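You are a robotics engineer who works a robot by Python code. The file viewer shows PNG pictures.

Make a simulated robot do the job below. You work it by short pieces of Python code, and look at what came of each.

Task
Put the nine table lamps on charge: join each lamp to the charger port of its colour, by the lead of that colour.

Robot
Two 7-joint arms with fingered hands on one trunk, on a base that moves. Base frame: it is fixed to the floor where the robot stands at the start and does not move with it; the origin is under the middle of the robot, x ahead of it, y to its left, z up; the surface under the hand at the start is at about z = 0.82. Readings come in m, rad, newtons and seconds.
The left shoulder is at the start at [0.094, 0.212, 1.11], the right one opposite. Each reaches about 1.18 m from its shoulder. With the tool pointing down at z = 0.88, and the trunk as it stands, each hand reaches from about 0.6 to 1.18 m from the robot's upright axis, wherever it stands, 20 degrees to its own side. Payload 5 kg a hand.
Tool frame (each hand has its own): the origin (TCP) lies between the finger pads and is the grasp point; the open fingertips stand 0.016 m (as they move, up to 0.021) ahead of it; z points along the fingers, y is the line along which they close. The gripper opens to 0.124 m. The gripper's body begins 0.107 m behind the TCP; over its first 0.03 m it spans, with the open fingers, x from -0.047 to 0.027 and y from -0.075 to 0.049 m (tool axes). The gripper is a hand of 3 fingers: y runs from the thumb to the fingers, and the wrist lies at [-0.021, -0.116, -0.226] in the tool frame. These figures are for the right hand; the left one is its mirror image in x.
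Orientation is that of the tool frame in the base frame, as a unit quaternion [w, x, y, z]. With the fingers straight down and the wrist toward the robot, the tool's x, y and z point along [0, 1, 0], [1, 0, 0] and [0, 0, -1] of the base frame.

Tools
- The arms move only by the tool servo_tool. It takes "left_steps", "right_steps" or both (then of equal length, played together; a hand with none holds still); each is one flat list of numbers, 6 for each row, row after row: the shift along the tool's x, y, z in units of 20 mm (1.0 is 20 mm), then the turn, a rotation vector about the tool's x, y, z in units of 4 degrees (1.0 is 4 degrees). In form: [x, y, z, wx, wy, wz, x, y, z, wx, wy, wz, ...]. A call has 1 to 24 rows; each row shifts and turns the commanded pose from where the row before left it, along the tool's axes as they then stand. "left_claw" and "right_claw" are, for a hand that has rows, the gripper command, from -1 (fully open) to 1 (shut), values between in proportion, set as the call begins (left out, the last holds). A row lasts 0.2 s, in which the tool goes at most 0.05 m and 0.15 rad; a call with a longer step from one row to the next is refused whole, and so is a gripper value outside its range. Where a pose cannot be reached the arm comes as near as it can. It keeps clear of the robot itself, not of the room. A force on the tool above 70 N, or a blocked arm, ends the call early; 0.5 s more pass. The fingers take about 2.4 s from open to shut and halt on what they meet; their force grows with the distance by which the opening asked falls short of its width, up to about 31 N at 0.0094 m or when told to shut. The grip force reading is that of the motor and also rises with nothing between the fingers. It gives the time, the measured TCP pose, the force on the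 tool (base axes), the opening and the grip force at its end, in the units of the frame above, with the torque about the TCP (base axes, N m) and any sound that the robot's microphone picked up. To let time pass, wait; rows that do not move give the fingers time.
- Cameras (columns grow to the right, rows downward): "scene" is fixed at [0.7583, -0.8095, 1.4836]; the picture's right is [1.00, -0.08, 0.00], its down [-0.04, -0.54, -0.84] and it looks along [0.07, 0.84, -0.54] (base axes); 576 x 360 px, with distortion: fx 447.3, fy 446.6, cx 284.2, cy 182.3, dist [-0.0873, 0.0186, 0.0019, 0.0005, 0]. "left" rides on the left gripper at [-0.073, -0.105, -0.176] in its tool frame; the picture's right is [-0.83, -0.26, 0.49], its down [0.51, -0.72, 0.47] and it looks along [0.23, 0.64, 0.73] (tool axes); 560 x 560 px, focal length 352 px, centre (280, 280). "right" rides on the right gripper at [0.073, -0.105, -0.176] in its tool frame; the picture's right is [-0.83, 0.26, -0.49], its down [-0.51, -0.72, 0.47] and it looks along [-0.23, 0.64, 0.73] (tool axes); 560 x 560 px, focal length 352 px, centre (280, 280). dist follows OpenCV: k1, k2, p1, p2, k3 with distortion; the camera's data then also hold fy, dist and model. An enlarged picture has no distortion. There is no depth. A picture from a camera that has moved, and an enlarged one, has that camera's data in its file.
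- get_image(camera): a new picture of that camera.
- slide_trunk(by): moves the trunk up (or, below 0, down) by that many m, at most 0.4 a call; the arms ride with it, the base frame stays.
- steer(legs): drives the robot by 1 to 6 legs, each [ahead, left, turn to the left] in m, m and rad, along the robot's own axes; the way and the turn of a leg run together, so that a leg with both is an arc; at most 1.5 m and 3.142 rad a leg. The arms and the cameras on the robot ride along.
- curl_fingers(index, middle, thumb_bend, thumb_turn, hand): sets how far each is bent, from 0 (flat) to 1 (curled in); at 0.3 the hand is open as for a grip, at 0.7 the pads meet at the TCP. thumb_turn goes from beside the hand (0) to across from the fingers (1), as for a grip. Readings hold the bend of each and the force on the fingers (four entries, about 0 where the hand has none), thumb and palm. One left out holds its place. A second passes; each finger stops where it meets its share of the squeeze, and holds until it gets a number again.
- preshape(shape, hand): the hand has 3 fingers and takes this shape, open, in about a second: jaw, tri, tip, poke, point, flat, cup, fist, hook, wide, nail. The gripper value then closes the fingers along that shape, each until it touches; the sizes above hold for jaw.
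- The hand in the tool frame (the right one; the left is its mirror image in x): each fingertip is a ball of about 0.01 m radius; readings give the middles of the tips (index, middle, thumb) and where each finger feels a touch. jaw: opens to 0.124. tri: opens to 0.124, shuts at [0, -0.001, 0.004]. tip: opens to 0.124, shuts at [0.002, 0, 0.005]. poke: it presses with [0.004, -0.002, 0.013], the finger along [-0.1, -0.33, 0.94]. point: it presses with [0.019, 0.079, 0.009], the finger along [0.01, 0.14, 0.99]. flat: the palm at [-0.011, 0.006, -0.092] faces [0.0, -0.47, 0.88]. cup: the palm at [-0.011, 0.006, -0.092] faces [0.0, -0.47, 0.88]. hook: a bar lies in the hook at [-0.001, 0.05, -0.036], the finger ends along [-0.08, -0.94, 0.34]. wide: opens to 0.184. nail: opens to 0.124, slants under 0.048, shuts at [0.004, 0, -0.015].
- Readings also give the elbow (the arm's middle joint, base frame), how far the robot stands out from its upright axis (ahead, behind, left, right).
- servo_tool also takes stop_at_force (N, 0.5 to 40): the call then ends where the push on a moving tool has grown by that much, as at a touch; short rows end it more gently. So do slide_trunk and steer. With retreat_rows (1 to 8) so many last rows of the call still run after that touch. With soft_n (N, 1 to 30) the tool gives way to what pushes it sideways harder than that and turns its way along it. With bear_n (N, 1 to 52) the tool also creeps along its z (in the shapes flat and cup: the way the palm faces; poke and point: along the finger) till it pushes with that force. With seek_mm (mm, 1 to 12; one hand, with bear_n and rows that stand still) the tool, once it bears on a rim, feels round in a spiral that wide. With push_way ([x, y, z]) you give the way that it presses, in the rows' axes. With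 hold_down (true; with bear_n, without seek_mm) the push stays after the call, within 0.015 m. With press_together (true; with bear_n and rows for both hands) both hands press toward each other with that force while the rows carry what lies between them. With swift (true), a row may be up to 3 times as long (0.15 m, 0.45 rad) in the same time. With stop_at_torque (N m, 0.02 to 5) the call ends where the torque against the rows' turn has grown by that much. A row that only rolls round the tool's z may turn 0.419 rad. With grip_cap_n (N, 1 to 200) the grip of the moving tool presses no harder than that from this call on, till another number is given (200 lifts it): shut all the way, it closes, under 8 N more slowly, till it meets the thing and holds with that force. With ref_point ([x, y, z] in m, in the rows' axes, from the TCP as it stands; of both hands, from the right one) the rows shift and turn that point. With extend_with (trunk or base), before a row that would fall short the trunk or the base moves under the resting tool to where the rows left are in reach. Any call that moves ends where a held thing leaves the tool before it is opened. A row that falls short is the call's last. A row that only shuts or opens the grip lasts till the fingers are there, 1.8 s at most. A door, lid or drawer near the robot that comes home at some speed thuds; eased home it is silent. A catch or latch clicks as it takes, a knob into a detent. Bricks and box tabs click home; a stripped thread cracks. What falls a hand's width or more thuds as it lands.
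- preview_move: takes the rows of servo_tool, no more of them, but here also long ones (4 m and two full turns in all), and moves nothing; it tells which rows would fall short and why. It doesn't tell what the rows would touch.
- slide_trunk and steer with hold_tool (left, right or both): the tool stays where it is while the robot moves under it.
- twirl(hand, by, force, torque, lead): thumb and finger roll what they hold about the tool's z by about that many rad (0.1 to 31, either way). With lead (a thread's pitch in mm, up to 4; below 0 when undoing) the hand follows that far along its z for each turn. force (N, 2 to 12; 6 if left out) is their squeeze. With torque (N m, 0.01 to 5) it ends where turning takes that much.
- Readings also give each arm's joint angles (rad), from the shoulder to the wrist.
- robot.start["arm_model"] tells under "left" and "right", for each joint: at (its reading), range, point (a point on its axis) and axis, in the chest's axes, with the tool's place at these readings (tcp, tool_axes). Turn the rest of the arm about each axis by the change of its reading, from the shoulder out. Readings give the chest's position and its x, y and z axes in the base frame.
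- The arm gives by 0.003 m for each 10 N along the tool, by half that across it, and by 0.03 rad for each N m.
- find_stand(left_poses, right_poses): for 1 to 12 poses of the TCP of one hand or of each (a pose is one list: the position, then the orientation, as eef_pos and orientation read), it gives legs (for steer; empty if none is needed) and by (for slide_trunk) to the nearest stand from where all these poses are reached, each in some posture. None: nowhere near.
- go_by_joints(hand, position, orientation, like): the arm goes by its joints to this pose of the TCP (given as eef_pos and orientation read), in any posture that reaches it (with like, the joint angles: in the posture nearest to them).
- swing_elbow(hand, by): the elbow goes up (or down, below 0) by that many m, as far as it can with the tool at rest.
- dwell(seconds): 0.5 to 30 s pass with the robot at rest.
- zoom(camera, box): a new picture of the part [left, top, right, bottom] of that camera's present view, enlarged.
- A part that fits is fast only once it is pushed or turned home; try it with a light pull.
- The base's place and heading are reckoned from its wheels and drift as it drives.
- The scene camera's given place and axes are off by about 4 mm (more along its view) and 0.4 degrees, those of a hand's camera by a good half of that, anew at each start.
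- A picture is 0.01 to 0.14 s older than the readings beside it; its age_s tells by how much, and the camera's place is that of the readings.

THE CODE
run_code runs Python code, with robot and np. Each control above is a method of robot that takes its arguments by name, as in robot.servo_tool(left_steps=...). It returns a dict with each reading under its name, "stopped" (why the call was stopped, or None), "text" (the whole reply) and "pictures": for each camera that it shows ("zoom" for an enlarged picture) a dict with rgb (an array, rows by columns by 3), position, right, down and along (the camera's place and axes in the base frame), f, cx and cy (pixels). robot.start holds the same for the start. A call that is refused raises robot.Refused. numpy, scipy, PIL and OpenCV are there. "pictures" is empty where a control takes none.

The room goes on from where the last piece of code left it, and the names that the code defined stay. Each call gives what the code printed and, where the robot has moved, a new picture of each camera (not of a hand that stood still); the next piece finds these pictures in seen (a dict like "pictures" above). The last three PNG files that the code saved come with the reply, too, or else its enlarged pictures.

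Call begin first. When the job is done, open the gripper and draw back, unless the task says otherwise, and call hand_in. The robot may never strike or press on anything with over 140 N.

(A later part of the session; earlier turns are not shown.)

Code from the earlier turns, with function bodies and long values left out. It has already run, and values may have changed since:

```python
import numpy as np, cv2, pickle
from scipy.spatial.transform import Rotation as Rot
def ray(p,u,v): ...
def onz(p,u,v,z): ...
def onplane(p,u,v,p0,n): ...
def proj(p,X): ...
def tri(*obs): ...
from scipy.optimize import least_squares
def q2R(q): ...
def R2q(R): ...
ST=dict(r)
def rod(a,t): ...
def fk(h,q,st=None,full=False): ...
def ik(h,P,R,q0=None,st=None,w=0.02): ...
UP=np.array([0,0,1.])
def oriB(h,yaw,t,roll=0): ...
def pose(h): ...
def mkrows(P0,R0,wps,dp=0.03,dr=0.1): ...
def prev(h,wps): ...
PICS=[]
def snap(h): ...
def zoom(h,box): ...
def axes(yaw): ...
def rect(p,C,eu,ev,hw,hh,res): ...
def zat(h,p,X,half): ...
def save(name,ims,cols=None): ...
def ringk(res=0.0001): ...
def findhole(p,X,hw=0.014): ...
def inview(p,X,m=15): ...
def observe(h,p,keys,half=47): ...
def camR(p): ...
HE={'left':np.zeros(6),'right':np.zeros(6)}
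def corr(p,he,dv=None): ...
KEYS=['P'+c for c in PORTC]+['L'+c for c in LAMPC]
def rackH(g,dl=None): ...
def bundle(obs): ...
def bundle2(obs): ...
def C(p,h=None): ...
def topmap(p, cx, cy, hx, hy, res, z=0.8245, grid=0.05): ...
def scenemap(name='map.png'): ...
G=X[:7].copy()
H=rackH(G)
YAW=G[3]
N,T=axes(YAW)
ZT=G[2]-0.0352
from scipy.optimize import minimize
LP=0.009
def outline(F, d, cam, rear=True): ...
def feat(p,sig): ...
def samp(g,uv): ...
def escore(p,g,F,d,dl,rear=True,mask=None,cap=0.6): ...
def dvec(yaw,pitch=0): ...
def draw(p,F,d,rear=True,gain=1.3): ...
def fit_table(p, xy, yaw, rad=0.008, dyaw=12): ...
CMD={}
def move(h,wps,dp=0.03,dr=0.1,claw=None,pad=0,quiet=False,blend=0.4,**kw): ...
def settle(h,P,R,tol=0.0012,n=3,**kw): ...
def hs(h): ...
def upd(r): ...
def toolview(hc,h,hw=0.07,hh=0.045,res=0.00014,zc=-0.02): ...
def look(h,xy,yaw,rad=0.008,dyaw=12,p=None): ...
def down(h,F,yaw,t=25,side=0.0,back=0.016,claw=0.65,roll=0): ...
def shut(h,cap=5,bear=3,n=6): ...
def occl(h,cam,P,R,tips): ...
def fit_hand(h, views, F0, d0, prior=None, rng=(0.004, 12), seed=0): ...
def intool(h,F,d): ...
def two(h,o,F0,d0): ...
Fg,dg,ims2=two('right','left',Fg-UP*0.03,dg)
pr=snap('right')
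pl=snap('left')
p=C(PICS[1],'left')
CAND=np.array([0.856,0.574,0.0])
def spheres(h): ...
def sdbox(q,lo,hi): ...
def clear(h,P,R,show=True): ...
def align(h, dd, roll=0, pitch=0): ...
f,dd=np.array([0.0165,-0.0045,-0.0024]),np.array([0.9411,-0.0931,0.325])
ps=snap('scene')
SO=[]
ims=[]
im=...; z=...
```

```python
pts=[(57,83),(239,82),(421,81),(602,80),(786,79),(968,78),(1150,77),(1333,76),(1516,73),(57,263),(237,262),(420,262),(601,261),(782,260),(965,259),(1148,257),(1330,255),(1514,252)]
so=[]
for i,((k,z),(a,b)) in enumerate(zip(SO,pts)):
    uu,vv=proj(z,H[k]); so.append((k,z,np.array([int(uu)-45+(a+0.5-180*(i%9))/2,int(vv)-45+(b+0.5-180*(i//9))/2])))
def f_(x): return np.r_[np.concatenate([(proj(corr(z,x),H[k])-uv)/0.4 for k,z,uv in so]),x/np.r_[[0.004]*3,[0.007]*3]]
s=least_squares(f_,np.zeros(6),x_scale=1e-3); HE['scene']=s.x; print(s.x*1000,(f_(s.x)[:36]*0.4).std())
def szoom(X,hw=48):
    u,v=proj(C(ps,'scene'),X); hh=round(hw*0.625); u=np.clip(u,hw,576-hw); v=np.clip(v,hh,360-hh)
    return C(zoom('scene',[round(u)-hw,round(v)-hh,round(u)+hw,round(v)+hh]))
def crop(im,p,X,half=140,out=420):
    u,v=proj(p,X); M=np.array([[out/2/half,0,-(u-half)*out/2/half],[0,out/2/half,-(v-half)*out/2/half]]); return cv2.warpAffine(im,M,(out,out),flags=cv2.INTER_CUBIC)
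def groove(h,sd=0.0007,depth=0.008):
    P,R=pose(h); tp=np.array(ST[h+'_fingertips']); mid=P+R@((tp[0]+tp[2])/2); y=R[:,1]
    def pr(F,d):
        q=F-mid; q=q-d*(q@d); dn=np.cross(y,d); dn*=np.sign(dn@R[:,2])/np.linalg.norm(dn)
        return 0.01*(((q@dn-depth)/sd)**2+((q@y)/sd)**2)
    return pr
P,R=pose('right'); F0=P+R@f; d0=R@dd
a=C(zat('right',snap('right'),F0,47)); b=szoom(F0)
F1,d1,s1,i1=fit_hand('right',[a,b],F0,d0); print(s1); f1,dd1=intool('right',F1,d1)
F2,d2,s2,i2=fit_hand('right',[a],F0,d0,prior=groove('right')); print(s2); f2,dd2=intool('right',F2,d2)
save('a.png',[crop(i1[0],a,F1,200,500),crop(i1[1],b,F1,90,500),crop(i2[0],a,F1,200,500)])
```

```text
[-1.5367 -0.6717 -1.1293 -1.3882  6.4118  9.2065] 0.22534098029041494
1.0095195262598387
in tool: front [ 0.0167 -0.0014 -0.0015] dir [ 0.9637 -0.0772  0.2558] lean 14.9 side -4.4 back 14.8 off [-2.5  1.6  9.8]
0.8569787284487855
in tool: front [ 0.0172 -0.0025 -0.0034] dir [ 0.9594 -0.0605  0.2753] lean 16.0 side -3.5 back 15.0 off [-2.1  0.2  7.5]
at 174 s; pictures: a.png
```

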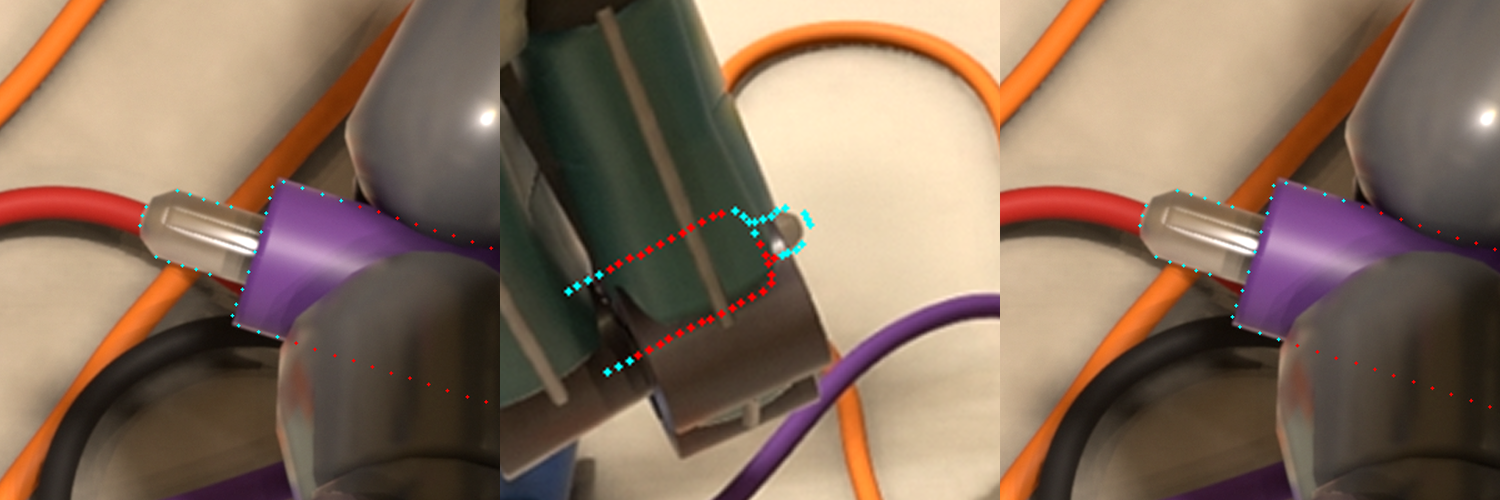

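```python
MIR=np.diag([-1.,1,1]); ms_=[];Rs_=[]
for p in PICS:
    if p['tcp'] is None: continue
    P,R=p['tcp']; c=R.T@(p['position']-P); Rc=R.T@camR(p)
    if abs(abs(c[0])-0.073)>0.004 or abs(c[1]+0.105)>0.004: continue
    if c[0]<0: c=MIR@c; Rc=MIR@Rc@MIR
    ms_.append(c);Rs_.append(Rc)
cm=np.mean(ms_,0); Rm=Rot.from_matrix(Rs_).mean().as_matrix(); print(len(ms_),cm,np.std(ms_,0))
MOUNT={}
for h,(c,Rc) in {'right':(cm,Rm),'left':(MIR@cm,MIR@Rm@MIR)}.items():
    MOUNT[h]=(c+Rc@HE[h][:3],Rc@Rot.from_rotvec(HE[h][3:]).as_matrix())
def setcam(z,h,P,R):
    c,Rc=MOUNT[h]; Rn=R@Rc; q=dict(z); q.update(position=P+R@c,right=Rn[:,0],down=Rn[:,1],along=Rn[:,2]); return q
def meanpose(h,p):
    c,Rc=MOUNT[h]; q=C(p,h); R2=camR(q)@Rc.T; P2=q['position']-R2@c; P,R=pose(h)
    Pf,Rf=fk(h,ST[h+'_joint angles'])
    return (P+P2)/2,Rot.from_matrix([R,R2]).mean().as_matrix()
def locate(h,keys,hw=0.009):
    # tool pose relative to the rack from the sockets in view
    p=snap(h); P0,R0=meanpose(h,p); pc=setcam(p,h,P0,R0); ob=[]; ims=[]
    for k in keys:
        v=H[k]-pc['position']
        if not inview(pc,H[k],8) or (v@N)/np.linalg.norm(v)<0.08: continue
        z=zat(h,pc,H[k],47); Y,uv,s,im=findhole(setcam(z,h,P0,R0),H[k],hw)
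        cv2.putText(im,'%s %.0f'%(k,s),(3,18),0,0.6,(255,255,255),1); ims.append(im)
        if s>32: ob.append((k,z,uv))
    def ps_(x): return P0+x[:3],Rot.from_rotvec(x[3:]).as_matrix()@R0
    def f(x): return np.r_[np.concatenate([(proj(setcam(z,h,*ps_(x)),H[k])-uv)/z['f']*np.linalg.norm(H[k]-pc['position'])/0.00012 for k,z,uv in ob]+[np.zeros(0)]),x/np.r_[[0.0008]*3,[0.003]*3]]
    s=least_squares(f,np.zeros(6),x_scale=1e-3,loss='soft_l1')
    print('sockets',[o[0] for o in ob],'shift',(s.x[:3]*1000).round(1),'res',np.abs(f(s.x)[:-6]).max().round(1) if ob else None)
    return ps_(s.x),p,ims
def inhand(h,f,dd,depth=0.008,sd=0.0007,rng=(0.003,8),p=None):
    # plug pose in the tool frame from the hand's own camera
    P,R=pose(h); p=p or snap(h); F0=P+R@f; pc=setcam(p,h,P,R)
    z=setcam(zat(h,pc,F0-R@dd*0.008,50),h,P,R)
    F,d,s,ims=fit_hand(h,[z],F0,R@dd,prior=groove(h,sd,depth),rng=rng); print('fit %.2f'%s,end=' ')
    f,dd=intool(h,F,d); return f,dd,ims[0]
def near(k,n=2):
    i=KEYS.index(k)%9; return [KEYS[j+o] for j in range(max(0,i-n),min(9,i+n+1)) for o in (0,9)]
def rel(k,P,R,f,dd):
    tip=P+R@(f+dd*LP)-H[k]; d=R@dd
    o=np.array([tip@N,tip@T,tip[2]]); print('pin tip (in,left,up) mm',(o*1000).round(1),'yaw %.1f pitch %.1f'%(np.degrees(np.arctan2(d@T,d@N)),np.degrees(np.arcsin(d[2])))); return o
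f,dd,im=inhand('right',f2,dd2)
k='Ppurple'; R=Rot.from_rotvec(UP*np.radians(-2)).as_matrix()@align('right',dd,0,pitch=8); Pin=H[k]-R@f; clear('right',Pin,R)
Ppre=H[k]-N*0.02-R@(f+dd*LP)
r=move('right',[(Ppre-N*0.04+UP*0.015,R),(Ppre,R)],dp=0.012,dr=0.06,pad=2); hs('right')
(Pv,Rv),p,ims=locate('right',near(k)); f,dd,im=inhand('right',f,dd,p=p); o=rel(k,Pv,Rv,f,dd)
save('a.png',ims,5); save('b.png',im)
```

```text
29 [ 0.0727 -0.1049 -0.1762] [0.0006 0.0009 0.0005]
fit 0.85 in tool: front [ 0.0167 -0.0024 -0.0037] dir [ 0.9604 -0.0624  0.2715] lean 15.8 side -3.6 back 14.4 off [-2.1  0.3  7.5]
clear [(2, 'thk', 'rack'), (7, 'dip', 'rack'), (8, 'thk', 'base'), (13, 'dip', 'base')] [(34, 'dip', 'table')]
right at [ 0.9287 -0.0322  0.8431] err [-0.5 -1.1  0. ] rot [-0.5 -0.  -0.1] F [0.54, -0.08, 0.04] stop None q [ 2.26  0.18 -1.87  1.24 -2.02  1.75 -0.35] elb [ 0.57 -0.26  1.14]
right open 0.002 grip 14.0 ff [13.2, 0.0, 0.0, 0.1, 13.0, 0.0] tips [0.006, 0.0099, -0.0138] [0.0027, -0.0132, -0.0156] touch [[0.0019, 0.0045, -0.0075], None, [0.0027, -0.006, -0.0113]] F [0.54, -0.08, 0.04]
sockets ['Pblue', 'Lyellow', 'Lwhite'] shift [ 0.8  0.1 -0.2] res 0.2
fit 0.66 in tool: front [ 0.0156 -0.0027 -0.0027] dir [ 0.948  -0.0832  0.3073] lean 18.0 side -4.8 back 14.4 off [-2.4  0.2  7.6]
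pin tip (in,left,up) mm [-20.2   0.1  -2.1] yaw -0.8 pitch 5.8
at 177 s; pictures: scene, right, a.png, b.png
```

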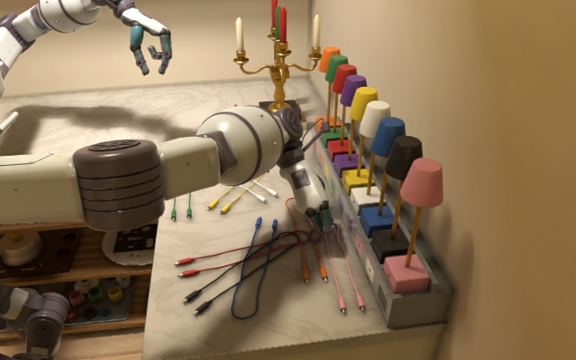

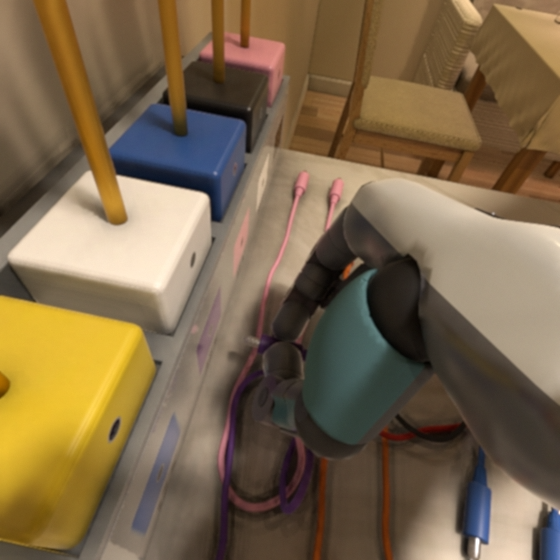

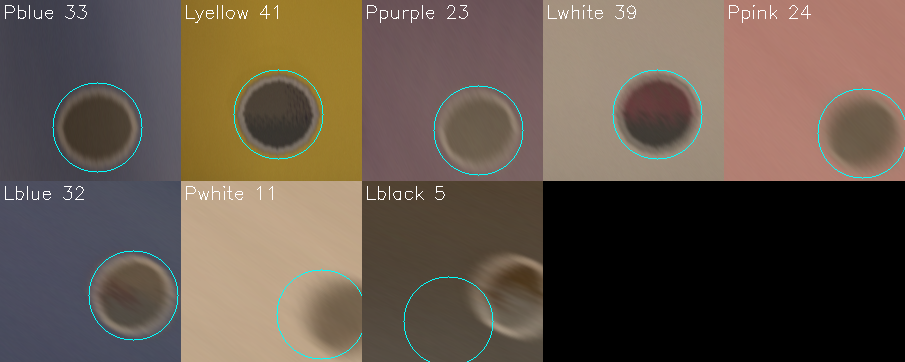

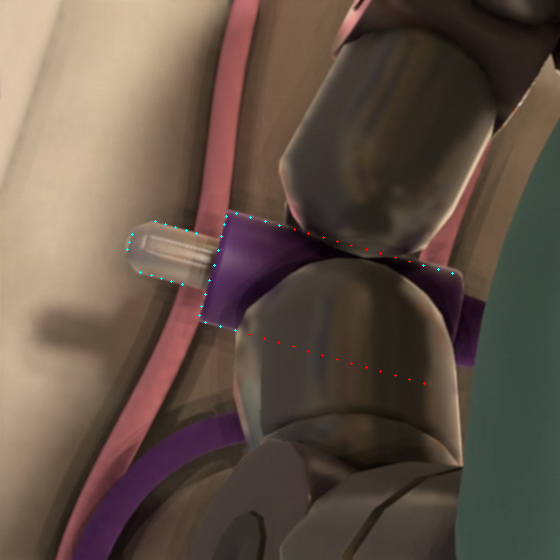

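```python
def rmove(h,d,**kw):
    P,R=CMD.get(h) or pose(h); return move(h,[(P+np.asarray(d),R)],**kw)
def where(h,k,f,dd):
    return rel(k,*pose(h),f,dd)
r=rmove('right',N*0.015-T*o[1]/1-UP*o[2],dp=0.005,pad=2); where('right',k,f,dd)
r=rmove('right',N*0.016,dp=0.001,stop_at_force=3); where('right',k,f,dd); hs('right'); print(r['text'][-300:])
f,dd,im=inhand('right',f,dd); save('b.png',im)
z=szoom(H[k])
```

```text
right at [ 0.9446 -0.0299  0.8447] err [ 0.6  0.8 -0.5] rot [ 0.4 -0.  -0.1] F [-0.07, -0.01, 0.23] stop None q [ 2.26  0.16 -1.87  1.18 -2.02  1.73 -0.38] elb [ 0.57 -0.25  1.14]
pin tip (in,left,up) mm [-5.   0.7 -0.1] yaw -0.9 pitch 5.9
right at [ 0.9514 -0.0292  0.8455] err [-8.8  0.2  0.5] rot [ 0.1 -0.1  0.2] F [0.0, 1.2, 1.0] stop stopped in row 10 (right hand): the force on the tool changed by as much as was asked; the commanded pose now lies on the row's line, as far along as the tool got q [ 2.25  0.15 -1.87  1.15 -2.02  1.72 -0.4 ] elb [ 0.57 -0.25  1.14]
pin tip (in,left,up) mm [1.8 1.1 0.7] yaw -0.7 pitch 6.0
right open 0.0021 grip 23.8 ff [23.9, 0.0, 0.0, 0.0, 25.0, 0.0] tips [0.006, 0.0099, -0.0138] [0.0015, -0.013, -0.0158] touch [[0.0008, 0.0039, -0.0066], None, [0.0018, -0.0067, -0.0092]] F [0.0, 1.2, 1.0]
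.339]
chest position: [0.0773, -0.0001, 1.125]
chest axes: [[0.8212, 0.0001, -0.5706], [-0.0002, 1.0, -0.0001], [0.5706, 0.0002, 0.8212]]
stopped in row 10 (right hand): the force on the tool changed by as much as was asked; the commanded pose now lies on the row's line, as far along as the tool got
fit 0.69 in tool: front [ 0.0136 -0.0013 -0.0017] dir [0.9141 0.0154 0.4051] lean 23.9 side 0.9 back 14.4 off [-3.2  0.1  7.3]
at 181 s; pictures: scene, right, b.png
```

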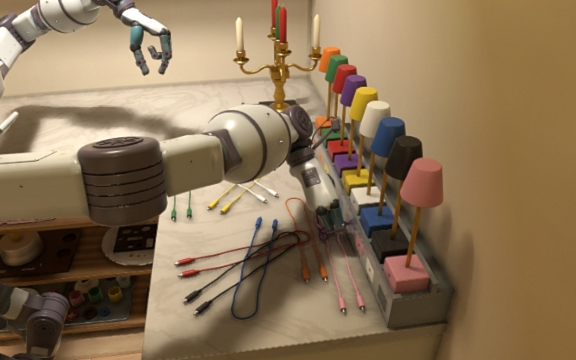

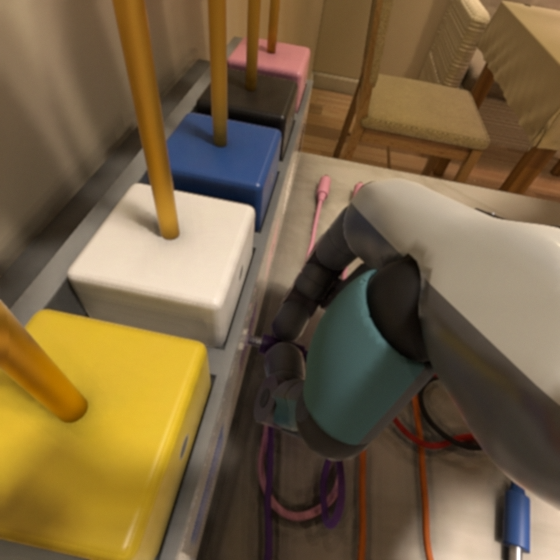

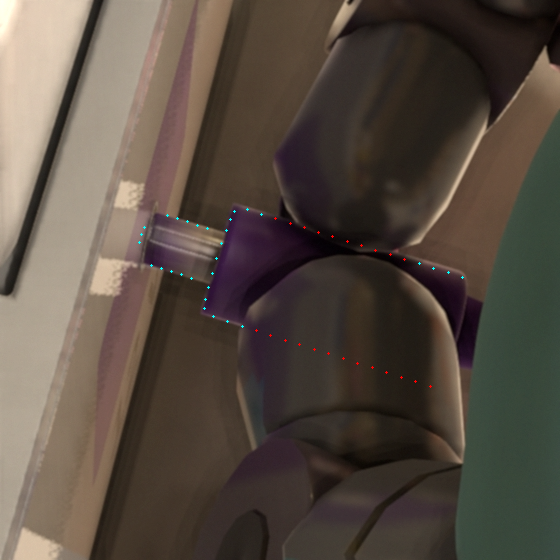

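```python
def FN(h): 
    F=np.array(ST.get(h+'_mean force',ST[h+'_wrist_force'])); return np.array([F@N,F@T,F[2]])
for i in range(7):
    r=rmove('right',N*0.001,dp=0.001,pad=3,quiet=True,blend=0); o=where('right',k,f,dd); print(FN('right').round(1),ST['right_finger_force'],ST['right_opening'],r['stopped'],r.get('sound'))
    if r['stopped'] or FN('right')[0]<-7: break
z=zoom('right',[215,290,335,410]); print(r.keys())
```

```text
pin tip (in,left,up) mm [ 0.1 -1.6 -3.2] yaw -6.4 pitch -0.1
[-2.  -0.1  0.8] 16.1 0.0021 None None
right at [ 0.9535 -0.0286  0.8455] err [0.1 0.5 0. ] rot [ 0.   0.  -0.1] F [-1.0, -0.08, 1.18] stop stopped in row 4 (right hand): the held thing left the tool; the commanded pose is now the measured one q [ 2.25  0.14 -1.87  1.14 -2.02  1.72 -0.4 ] elb [ 0.57 -0.25  1.14]
pin tip (in,left,up) mm [ 2.4 -0.6 -1.9] yaw -6.4 pitch -0.0
[-1.  -0.   1.2] 13.3 0.0 stopped in row 4 (right hand): the held thing left the tool; the commanded pose is now the measured one None
dict_keys(['stopped', 'text', 't', 'left_eef_pos', 'left_orientation', 'left_wrist_force', 'left_mean force', 'left_wrist_torque', 'left_opening', 'left_finger_force', 'left_shape', 'left_bend', 'left_finger forces', 'left_fingertips', 'left_joint angles', 'left_elbow', 'right_eef_pos', 'right_orientation', 'right_wrist_force', 'right_mean force', 'right_wrist_torque', 'right_opening', 'right_finger_force', 'right_shape', 'right_bend', 'right_finger forces', 'right_fingertips', 'right_joint angles', 'right_elbow', "right joints allow a turn about the tool's z of", 'trunk travel left (down, up)', 'robot x, y, heading', 'stands out', 'chest position', 'chest axes', 'stopped in row 4 (right hand)', 'pictures'])
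at 184 s; pictures: scene, 371_zoom.png
```

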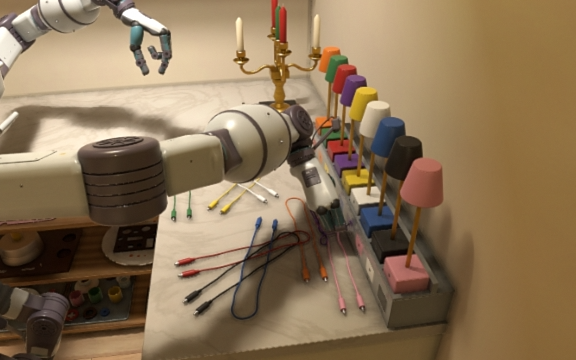

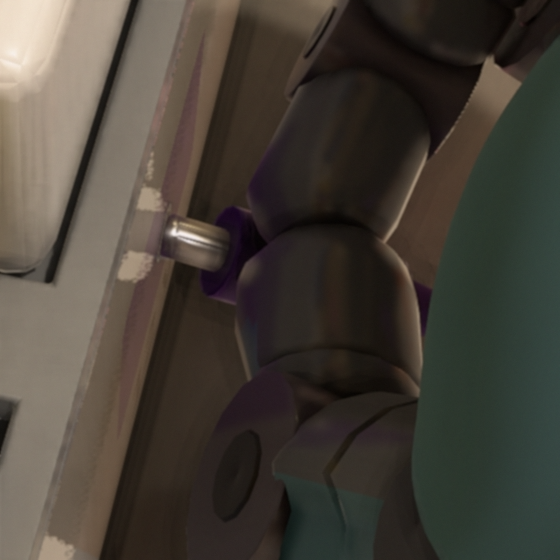

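```python
hs('right')
r=rmove('right',-N*0.012+UP*0.012,dp=0.003,stop_at_force=6); hs('right')
r=rmove('right',-N*0.06+UP*0.05,dp=0.015,claw=0.6,pad=2)
z=zat('right',snap('right'),H[k]-N*0.03-UP*0.02,80); z=szoom(H[k]-N*0.03)
```

```text
right open 0.0 grip 13.3 ff [0.0, 0.0, 0.0, 0.1, 0.0, 0.0] tips [0.0071, 0.0056, -0.0154] [0.0033, -0.0099, -0.0168] touch None F [-1.0, -0.08, 1.18]
right at [ 0.9426 -0.0301  0.8571] err [ 1.1 -0.8 -0.4] rot [0. 0. 0.] F [0.2, -0.3, 0.1] stop None q [ 2.27  0.16 -1.86  1.19 -2.01  1.74 -0.38] elb [ 0.57 -0.26  1.15]
right open 0.0 grip 27.0 ff [0.0, 0.0, 0.0, 0.1, 0.0, 0.0] tips [0.0074, 0.0051, -0.0156] [0.0018, -0.0083, -0.0157] touch None F [0.2, -0.3, 0.1]
right at [ 0.8808 -0.0339  0.9072] err [-1.3 -0.6 -0.1] rot [0.1 0.1 0. ] F [-0.36, 0.07, 0.0] stop None q [ 2.41  0.23 -1.94  1.43 -1.87  1.77 -0.25] elb [ 0.56 -0.28  1.21]
at 188 s; pictures: scene, right, 376_zoom.png, 377_zoom.png
```

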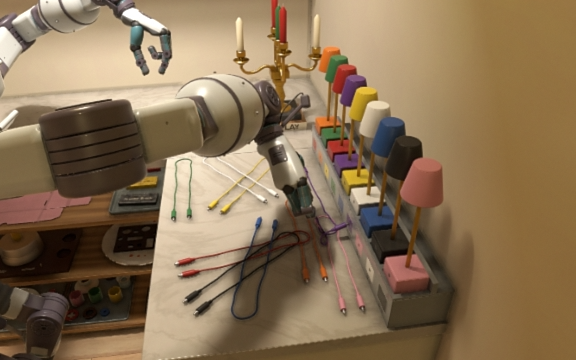

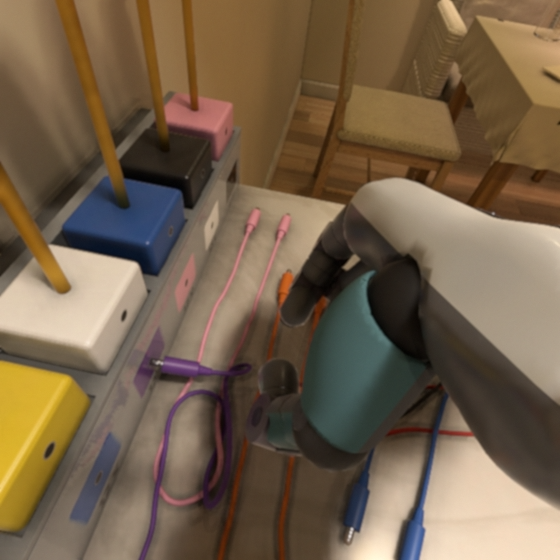

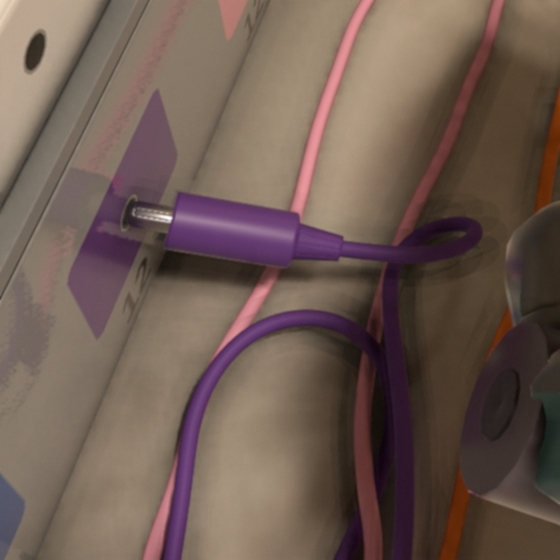

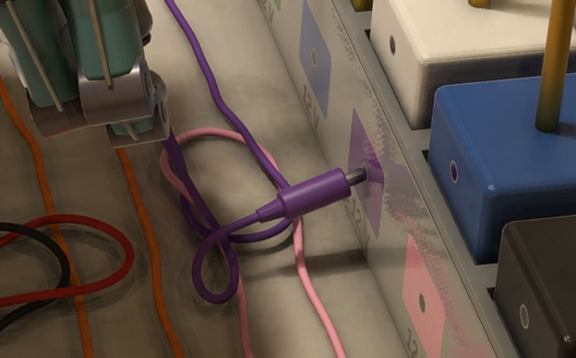

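```python
def fit_free(views,F0,d0,rng=(0.004,12),masks=None,prior=None,seed=0,n=700):
    e1=np.cross(UP,d0); e1/=np.linalg.norm(e1); e2=np.cross(d0,e1)
    def mk(x):
        d=d0+np.radians(x[3])*e1+np.radians(x[4])*e2; d/=np.linalg.norm(d)
        return F0+(x[0]*d0+x[1]*e1+x[2]*e2)/1000+(d-d0)*0.011,d
    ms=masks or [None]*len(views); px=[v['f']/np.linalg.norm(F0-v['position'])/1000 for v in views]
    def cost(x,gs,dl):
        F,d=mk(x); return -sum(escore(v,g,F,d,dl,mask=m) for v,g,m in zip(views,gs,ms))+(prior(F,d) if prior else 0)
    g1=[feat(v,k*0.6) for v,k in zip(views,px)]; g2=[feat(v,k*0.2) for v,k in zip(views,px)]
    rs=np.random.RandomState(seed); xs=rs.uniform(-1,1,(n,5))*np.r_[[rng[0]*1000]*3,[rng[1]]*2]; xs[0]=0
    sc=np.array([cost(x,g1,0.0009) for x in xs]); best=None
    for x in xs[np.argsort(sc)[:4]]:
        for gs,dl,st in ((g1,0.0008,1.0),(g2,0.0003,0.4)):
            o=minimize(cost,x,args=(gs,dl),method='Nelder-Mead',options=dict(initial_simplex=np.vstack([x,x+np.diag([st]*3+[4*st]*2)]),xatol=0.03,fatol=2e-4,maxfev=500)); x=o.x
        if best is None or o.fun<best.fun: best=o
    F,d=mk(best.x); return F,d,-best.fun,[draw(v,F,d) for v in views]
def relw(k,F,d): return rel(k,np.zeros(3),np.eye(3),F,d)
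(Pv,Rv),p,ims=locate('right',near(k))
F0=H[k]-N*0.008-UP*0.002; a=setcam(zat('right',p,F0-N*0.012,47),'right',Pv,Rv); b=szoom(F0-N*0.012)
Fw,dw,s,i1=fit_free([a,b],F0,dvec(YAW,12),rng=(0.002,14)); print(s); relw(k,Fw,dw)
save('a.png',[i1[0],crop(i1[1],b,Fw-dw*0.012,100,560)])
```

```text
sockets ['Pblue', 'Lyellow', 'Lwhite', 'Ppink', 'Lblue', 'Pwhite', 'Lblack'] shift [ 0.7 -0.5 -0.5] res 0.6
1.379552536239991
pin tip (in,left,up) mm [0.6 0.1 0. ] yaw 8.7 pitch 14.1
at 188 s; pictures: a.png
```

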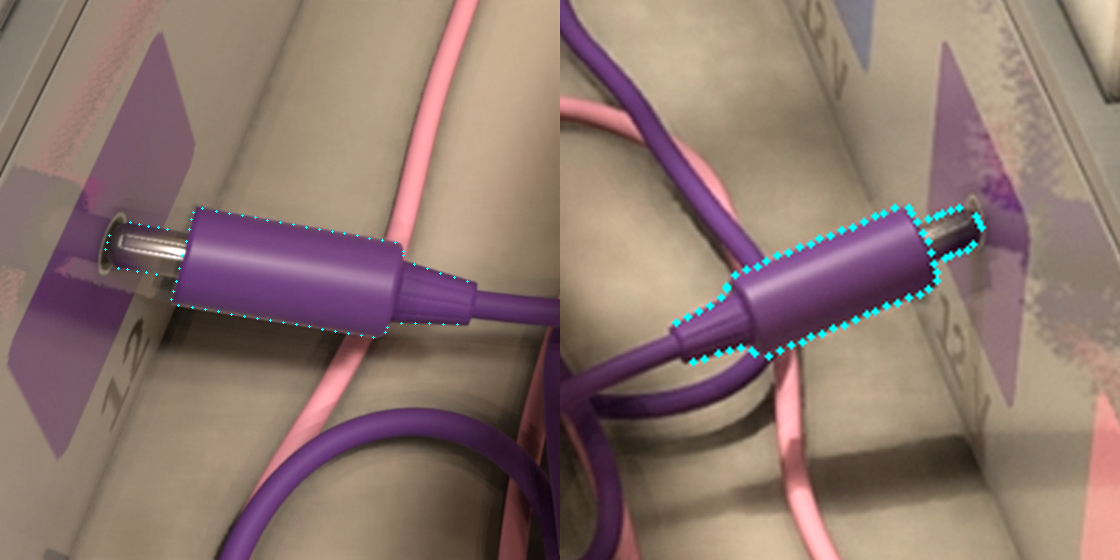

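```python
TIPT={'right':np.array([0.0015,0,0.0045]),'left':np.array([-0.0015,0,0.0045])}
def oriD(h,d,t,roll=0):
    yaw=np.degrees(np.arctan2(d[1],d[0])); return rod(d,np.radians(roll))@oriB(h,yaw,t+np.degrees(np.arcsin(d[2])))
upd(robot.preshape(shape='tip',hand='right'))
R=oriD('right',dw,35); P=Fw-dw*0.017-R@TIPT['right']; clear('right',P,R); print(ik('right',P,R)[0])
upd(robot.servo_tool(right_steps=[0]*12,right_claw=0.6))
r=move('right',[(P+UP*0.035-N*0.005,R)],dp=0.012,dr=0.06,pad=1); settle('right',P+UP*0.02,R)
r=move('right',[(P,R)],dp=0.004,stop_at_force=3); r=settle('right',P,R,tol=0.0008); hs('right')
z=zoom('right',[215,290,335,410]); z=szoom(Fw-dw*0.012)
```

```text
clear [(21, 'dip', 'rack'), (27, 'dip', 'base'), (35, 'pip', 'rack'), (38, 'thk', 'rack')] [(26, 'mpip', 'table')]
[ 2.2906  0.3079 -2.0219  1.5583 -2.4366  1.5166 -0.0284]
right at [ 0.9389 -0.035   0.8837] err [ 0.3 -0.7 -1.3] rot [ 0.  -0.2 -0. ] F [0.0, 0.3, 1.0] stop None q [ 2.4   0.3  -2.07  1.6  -2.35  1.5  -0.01] elb [ 0.55 -0.32  1.19]
right at [ 0.944  -0.0349  0.8496] err [ 0.4 -0.9 -0.4] rot [0.1 0.2 0.1] F [0.0, -0.3, 0.1] stop None q [ 2.35  0.29 -2.09  1.56 -2.38  1.48  0.  ] elb [ 0.56 -0.32  1.17]
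right open 0.0242 grip 0.0 ff [0.0, 0.0, 0.0, 0.0, 0.0, 0.1] tips [0.0018, 0.0219, 0.0056] [-0.0008, -0.024, 0.0041] touch None F [-0.9, 0.1, -0.1]
at 199 s; pictures: scene, right, 400_zoom.png, 401_zoom.png
```

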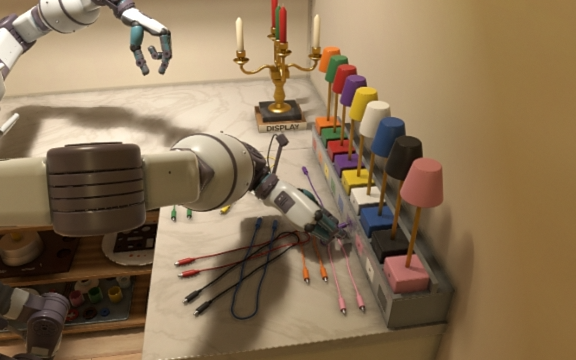

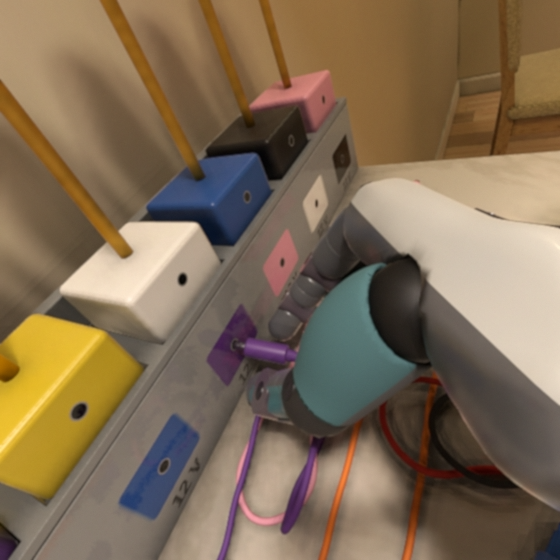

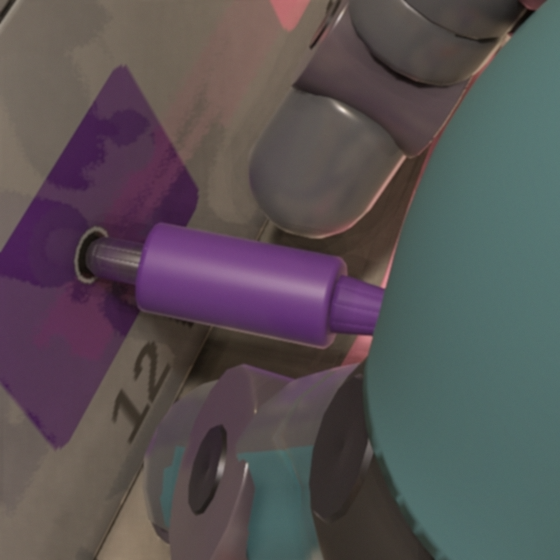

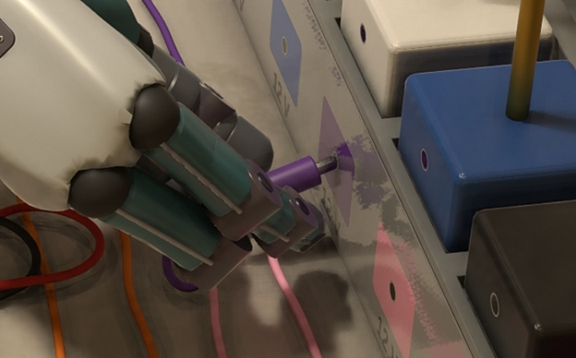

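```python
r=upd(robot.servo_tool(right_steps=[0]*6*5,right_claw=1.0,grip_cap_n=5)); hs('right')
for cap in (15,30):
    r=upd(robot.servo_tool(right_steps=[0]*6*6,right_claw=1.0,grip_cap_n=cap)); print(cap,r['stopped']); hs('right')
P,R=pose('right'); f,dd=R.T@(Fw-P),R.T@dw
def occl(h,cam,P,R,tips):
    sg=1 if h=='right' else -1
    ti,tt=np.array(tips[0]),np.array(tips[2]); S=[]; nail=ST[h+'_shape']=='nail'
    for s in np.linspace(0,1,5):
        S.append((ti+s*(np.array([0.001*sg,0.024,-0.007]) if nail else np.array([0.001*sg,0.012,-0.018])),0.0105))
        S.append((tt+s*(np.array([0,-0.029,-0.010]) if nail else np.array([0,-0.014,-0.026])),0.0112+(0 if nail else 0.003*s)))
    Cc=np.array([P+R@c for c,_ in S]); rr=np.array([r for _,r in S])
    def m(X):
        v=X-cam; L=np.linalg.norm(v,axis=1); v=v/L[:,None]; q=Cc-cam
        t=v@q.T; d2=(q*q).sum(1)[None]-t*t
        return (~((d2<(rr+0.0005)**2)&(t<L[:,None]+0.003)).any(1)).astype(float)
    return m
(Pv,Rv),p,ims=locate('right',near(k)); f,dd,im=inhand('right',f,dd,depth=0.0,sd=0.001,p=p); o=rel(k,Pv,Rv,f,dd)
b=szoom(Fw-dw*0.012); save('a.png',[im,draw(b,Pv+Rv@f,Rv@dd)])
```

```text
right open 0.0075 grip 4.8 ff [5.5, 0.0, 0.1, 0.1, 5.0, 0.1] tips [0.0036, 0.0139, 0.005] [-0.0001, -0.0132, 0.0045] touch [[0.0028, 0.0072, 0.0034], None, [0.0013, -0.005, 0.0025]] F [-0.06, -0.07, -0.13]
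15 None
right open 0.0062 grip 15.2 ff [14.0, 0.0, 0.0, 0.1, 13.3, 0.1] tips [0.0036, 0.0139, 0.005] [0.0001, -0.0117, 0.0045] touch [[0.0024, 0.0065, 0.0042], None, [0.0018, -0.0039, 0.0028]] F [0.3, -0.85, 0.05]
30 None
right open 0.0052 grip 29.8 ff [29.5, 0.1, 0.0, 0.0, 29.0, 0.1] tips [0.0036, 0.0139, 0.005] [-0.0001, -0.0113, 0.0032] touch [[0.0026, 0.0088, 0.0045], None, [0.0007, -0.004, 0.0029]] F [0.02, -1.39, -0.37]
sockets ['Pblue', 'Lyellow', 'Ppurple', 'Lwhite', 'Ppink', 'Lblue', 'Pwhite', 'Lblack'] shift [-1.1  1.2 -0.9] res 0.5
fit 0.65 in tool: front [0.0167 0.0006 0.0128] dir [ 0.8332 -0.1151  0.5409] lean 33.0 side -6.6 back 17.3 off [ 0.6  1.3 -0.6]
pin tip (in,left,up) mm [-0.6  0.8  1.3] yaw 15.7 pitch 16.2
at 204 s; pictures: scene, right, a.png
```

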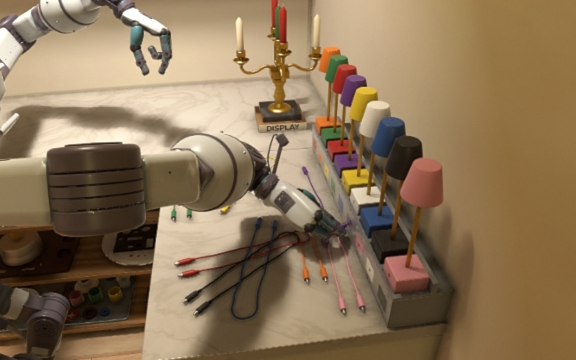

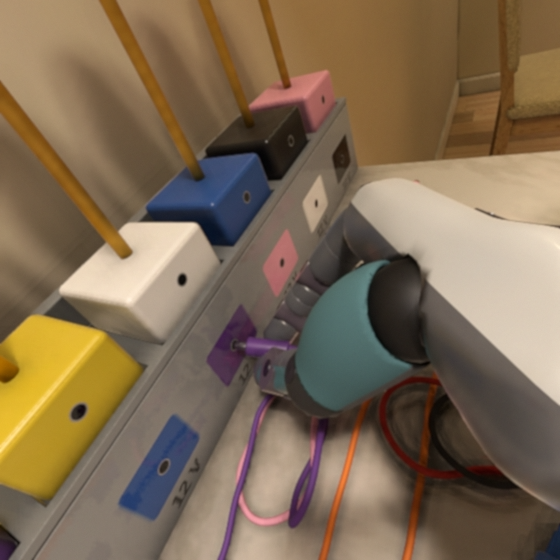

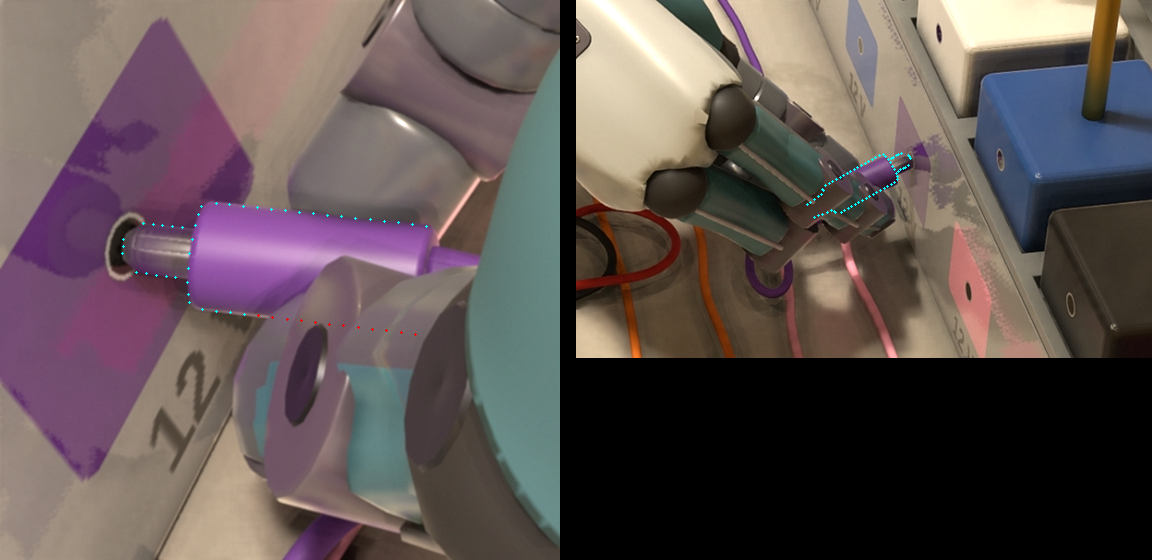

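```python
def aim(h,k,f,dd,stand=0.012,roll=0,pitch=0):
    R=align(h,dd,roll,pitch); return H[k]-N*stand-R@(f+dd*LP),R
r=rmove('right',-Rv@dd*0.010,dp=0.004,quiet=True)
P,R=aim('right',k,f,dd); clear('right',H[k]-R@f,R)
r=move('right',[(P,R)],dp=0.006,dr=0.04,pad=2); hs('right')
(Pv,Rv),p,ims=locate('right',near(k)); f,dd,im=inhand('right',f,dd,depth=0.0,sd=0.001,p=p); o=rel(k,Pv,Rv,f,dd)
b=szoom(Pv+Rv@f); save('a.png',[im,crop(draw(b,Pv+Rv@f,Rv@dd),b,Pv+Rv@f,90,560)])
```

```text
clear [(12, 'thk', 'rack'), (18, 'dip', 'rack'), (18, 'thk', 'base'), (24, 'dip', 'base')] [(42, 'mpip', 'table')]
right at [ 0.9278 -0.0281  0.8558] err [-2.2 -0.7 -0.3] rot [-0.3  0.2 -0.2] F [-0.03, -0.32, 0.02] stop None q [ 2.33  0.17 -1.98  1.33 -2.03  1.71 -0.16] elb [ 0.57 -0.26  1.17]
right open 0.0048 grip 30.6 ff [28.8, 0.0, 0.0, 0.0, 29.2, 0.0] tips [0.0032, 0.0122, 0.0051] [-0.0015, -0.0108, 0.0033] touch [[0.0035, 0.0074, 0.0049], None, [0.0008, -0.0033, 0.0027]] F [-0.03, -0.32, 0.02]
sockets ['Pblue', 'Lyellow', 'Ppurple', 'Lwhite', 'Ppink', 'Lblue', 'Pwhite', 'Lblack'] shift [ 0.1  0.8 -0.6] res 0.5
fit 0.64 in tool: front [ 0.0164 -0.0003  0.0131] dir [ 0.8251 -0.1601  0.5418] lean 33.3 side -9.2 back 17.8 off [ 0.8  1.9 -0.7]
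pin tip (in,left,up) mm [-13.9   0.9  -1.5] yaw 2.3 pitch -0.6
at 207 s; pictures: scene, right, a.png
```

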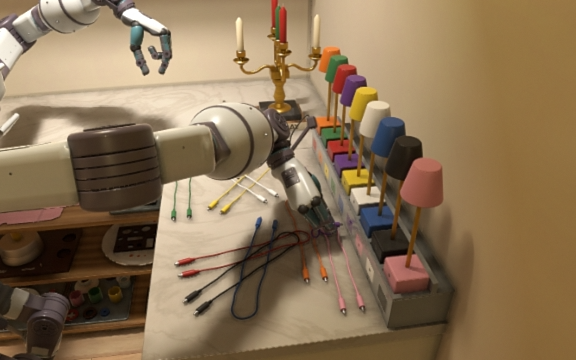

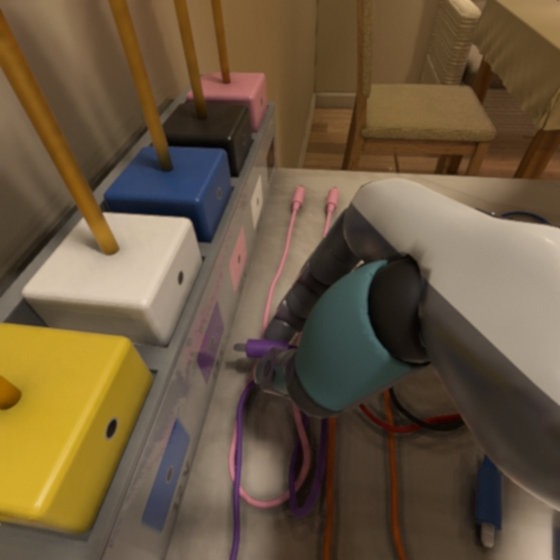

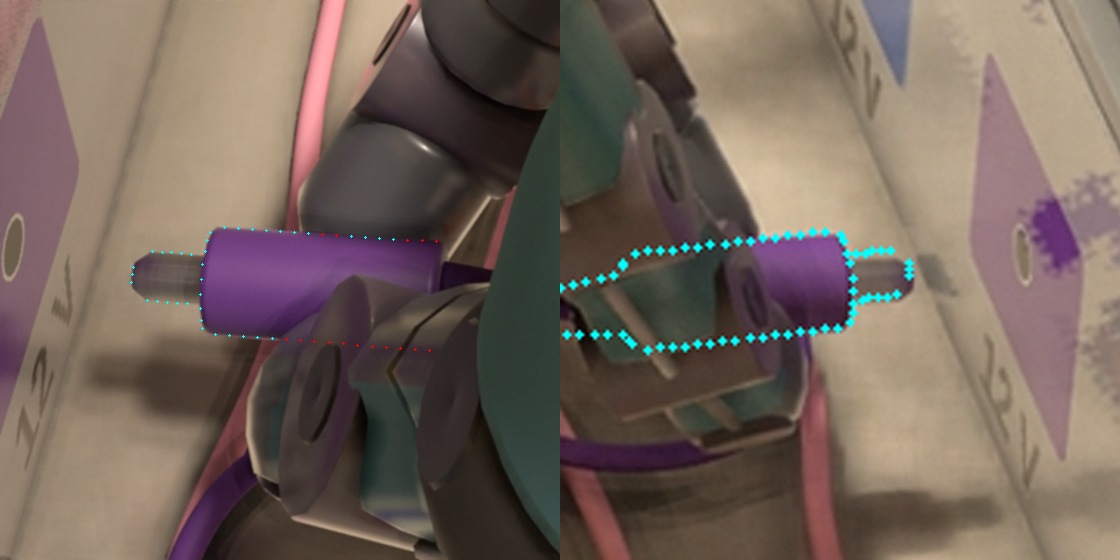

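```python
r=rmove('right',N*0.010-T*o[1]-UP*o[2],dp=0.004,pad=2,blend=0); where('right',k,f,dd)
for i in range(18):
    r=rmove('right',N*0.001,dp=0.001,pad=3,quiet=True,blend=0); tip=pose('right')[0]+pose('right')[1]@(f+dd*LP)-H[k]
    print(i,'%.1f'%(tip@N*1000),FN('right').round(1),ST['right_finger_force'],ST['right_opening'],r['stopped'],[l for l in r['text'].split('\n') if 'sound' in l or 'click' in l])
    if r['stopped'] or FN('right')[0]<-12: break
z=zoom('right',[215,290,335,410]); z=szoom(H[k])
```

```text
right at [ 0.9377 -0.0281  0.8568] err [-1.4 -0.1 -0.7] rot [ 0.  -0.1 -0. ] F [0.28, 0.12, -0.03] stop None q [ 2.33  0.16 -1.98  1.29 -2.03  1.7  -0.18] elb [ 0.57 -0.25  1.17]
pin tip (in,left,up) mm [-4.4  0.   0.2] yaw 2.5 pitch -0.3
0 -2.5 [ 0.1  0.3 -0.2] 30.3 0.0048 None []
1 -2.6 [-0.1 -0.2 -0.4] 29.8 0.0048 None []
2 -1.5 [-0.1 -0.1  0.2] 29.7 0.0048 None []
3 0.2 [ 0.1  0.3 -0.1] 29.9 0.0048 None []
4 0.9 [-1.1  0.5 -0.1] 30.4 0.0048 None []
5 2.0 [-1.6  0.9 -0.2] 30.3 0.0048 None []
6 2.3 [-2.8  0.5  0.4] 30.1 0.0048 None []
7 3.3 [-3.8  0.3 -0.2] 29.9 0.0048 None []
8 3.3 [-3.6  0.2  0.1] 30.4 0.0048 None []
9 4.4 [-5.1  0.6 -0.3] 29.9 0.0056 None []
right at [ 0.9461 -0.0263  0.8569] err [-4.   1.1 -0.6] rot [-0.1  0.1 -0.1] F [-7.21, -0.57, -0.49] stop None q [ 2.33  0.14 -1.98  1.25 -2.03  1.69 -0.2 ] elb [ 0.57 -0.25  1.16]
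10 4.1 [-7.2 -0.1 -0.5] 30.0 0.0057 None []
right at [ 0.9464 -0.0263  0.857 ] err [-4.7  1.  -0.5] rot [-0.1  0.2 -0.1] F [-8.66, -0.48, -0.86] stop None q [ 2.33  0.14 -1.98  1.25 -2.03  1.69 -0.2 ] elb [ 0.57 -0.25  1.16]
11 4.4 [-8.7  0.  -0.9] 29.7 0.0057 None []
12 6.4 [-10.   -0.4  -1.3] 29.9 0.0057 None []
right at [ 0.9491 -0.0268  0.8575] err [-4.   0.4 -0. ] rot [-0.1  0.2 -0.1] F [-8.15, -0.38, -1.57] stop None q [ 2.33  0.14 -1.98  1.24 -2.03  1.68 -0.21] elb [ 0.57 -0.25  1.16]
13 7.1 [-8.2  0.1 -1.6] 30.0 0.0057 None []
14 8.8 [-7.3  0.  -0.9] 30.0 0.0057 None []
15 10.4 [-7.4 -0.1 -1.2] 29.8 0.0057 None []
16 10.5 [-8.9 -0.2 -1.5] 29.6 0.0058 None []
right at [ 0.9528 -0.0264  0.8572] err [-4.3  0.5 -0.3] rot [-0.2  0.2 -0.1] F [-12.1, -0.66, -1.77] stop None q [ 2.32  0.14 -1.98  1.23 -2.03  1.68 -0.22] elb [ 0.57 -0.25  1.16]
17 10.8 [-12.1   0.1  -1.8] 30.2 0.0058 None []
at 224 s; pictures: scene, right, 451_zoom.png, 452_zoom.png
```

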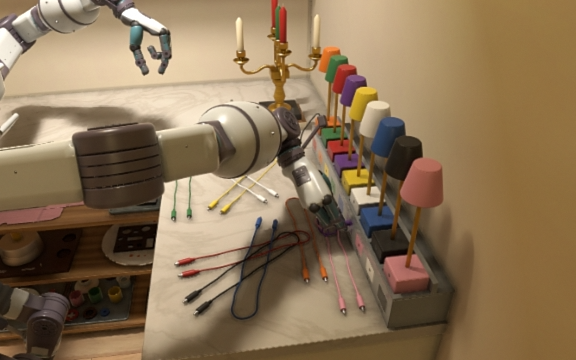

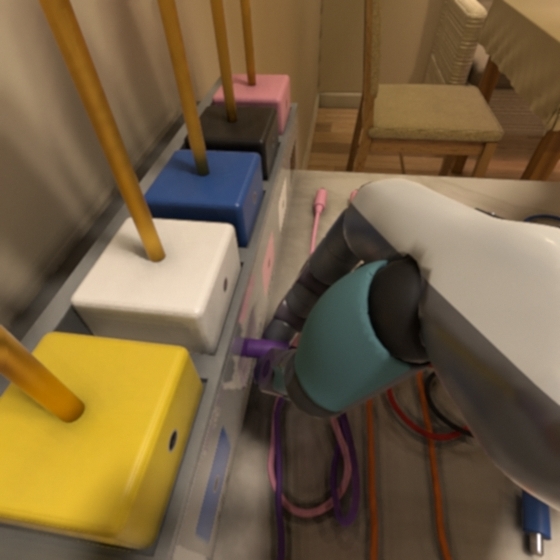

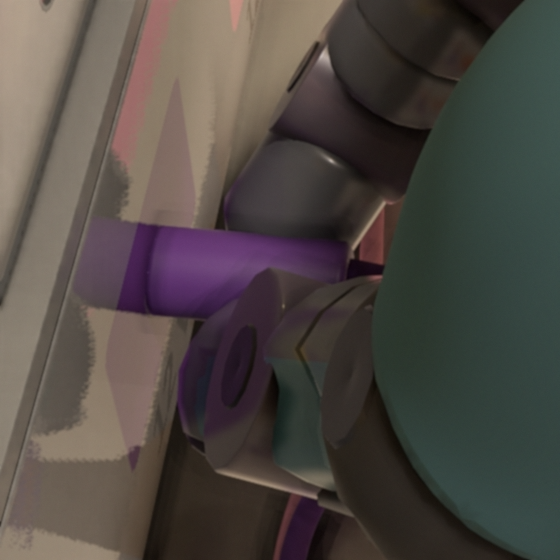

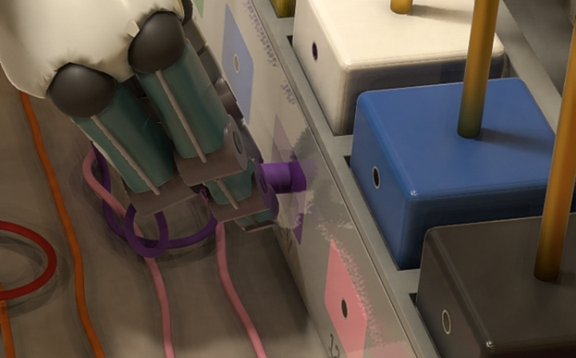

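```python
for i in range(6):
    r=rmove('right',-N*0.001,dp=0.001,pad=3,quiet=True,blend=0); tip=pose('right')[0]+pose('right')[1]@(f+dd*LP)-H[k]
    print(i,'%.1f'%(tip@N*1000),FN('right').round(1))
    if FN('right')[0]>1.5: break
r=upd(robot.servo_tool(right_steps=[0]*6*4,right_claw=0.6)); hs('right')
r=rmove('right',-N*0.015+UP*0.03,dp=0.006,stop_at_force=4)
r=rmove('right',-N*0.06+UP*0.03,dp=0.02,pad=2)
z=zat('right',snap('right'),H[k]-N*0.02,60); z=szoom(H[k]-N*0.03)
```

```text
right at [ 0.9511 -0.0268  0.8568] err [-5.   0.2 -0.7] rot [-0.2  0.1 -0.1] F [-9.58, -0.23, -0.59] stop None q [ 2.32  0.14 -1.98  1.23 -2.03  1.68 -0.21] elb [ 0.57 -0.25  1.16]
0 9.1 [-9.6  0.4 -0.6]
right at [ 0.9509 -0.0271  0.8567] err [-4.2 -0.  -0.8] rot [-0.2  0.1 -0.1] F [-6.8, 0.57, -0.43] stop None q [ 2.32  0.14 -1.98  1.24 -2.04  1.68 -0.21] elb [ 0.57 -0.25  1.16]
1 8.9 [-6.8  1.  -0.4]
2 8.8 [-6.5  0.5 -2.2]
3 8.9 [-3.5  0.4 -1.1]
4 8.7 [-1.6  0.1 -1.6]
5 8.6 [-1.4  0.9 -2.8]
right open 0.0268 grip 0.1 ff [0.0, 0.0, 0.0, 0.0, 0.0, 0.0] tips [0.0013, 0.0215, 0.0054] [0.0004, -0.023, 0.0035] touch None F [-0.11, 0.28, -0.78]
right at [ 0.9356 -0.0276  0.888 ] err [-0.5  0.6  0.5] rot [ 0.  0. -0.] F [0.4, 0.3, 0.9] stop None q [ 2.36  0.17 -1.97  1.31 -2.01  1.71 -0.19] elb [ 0.57 -0.26  1.19]
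right at [ 0.8753 -0.0313  0.9172] err [-0.7  0.3 -0.5] rot [ 0.  0. -0.] F [-0.32, 0.64, -0.18] stop None q [ 2.45  0.23 -1.97  1.52 -1.94  1.78 -0.08] elb [ 0.55 -0.29  1.22]
at 235 s; pictures: scene, right, 464_zoom.png, 465_zoom.png
```

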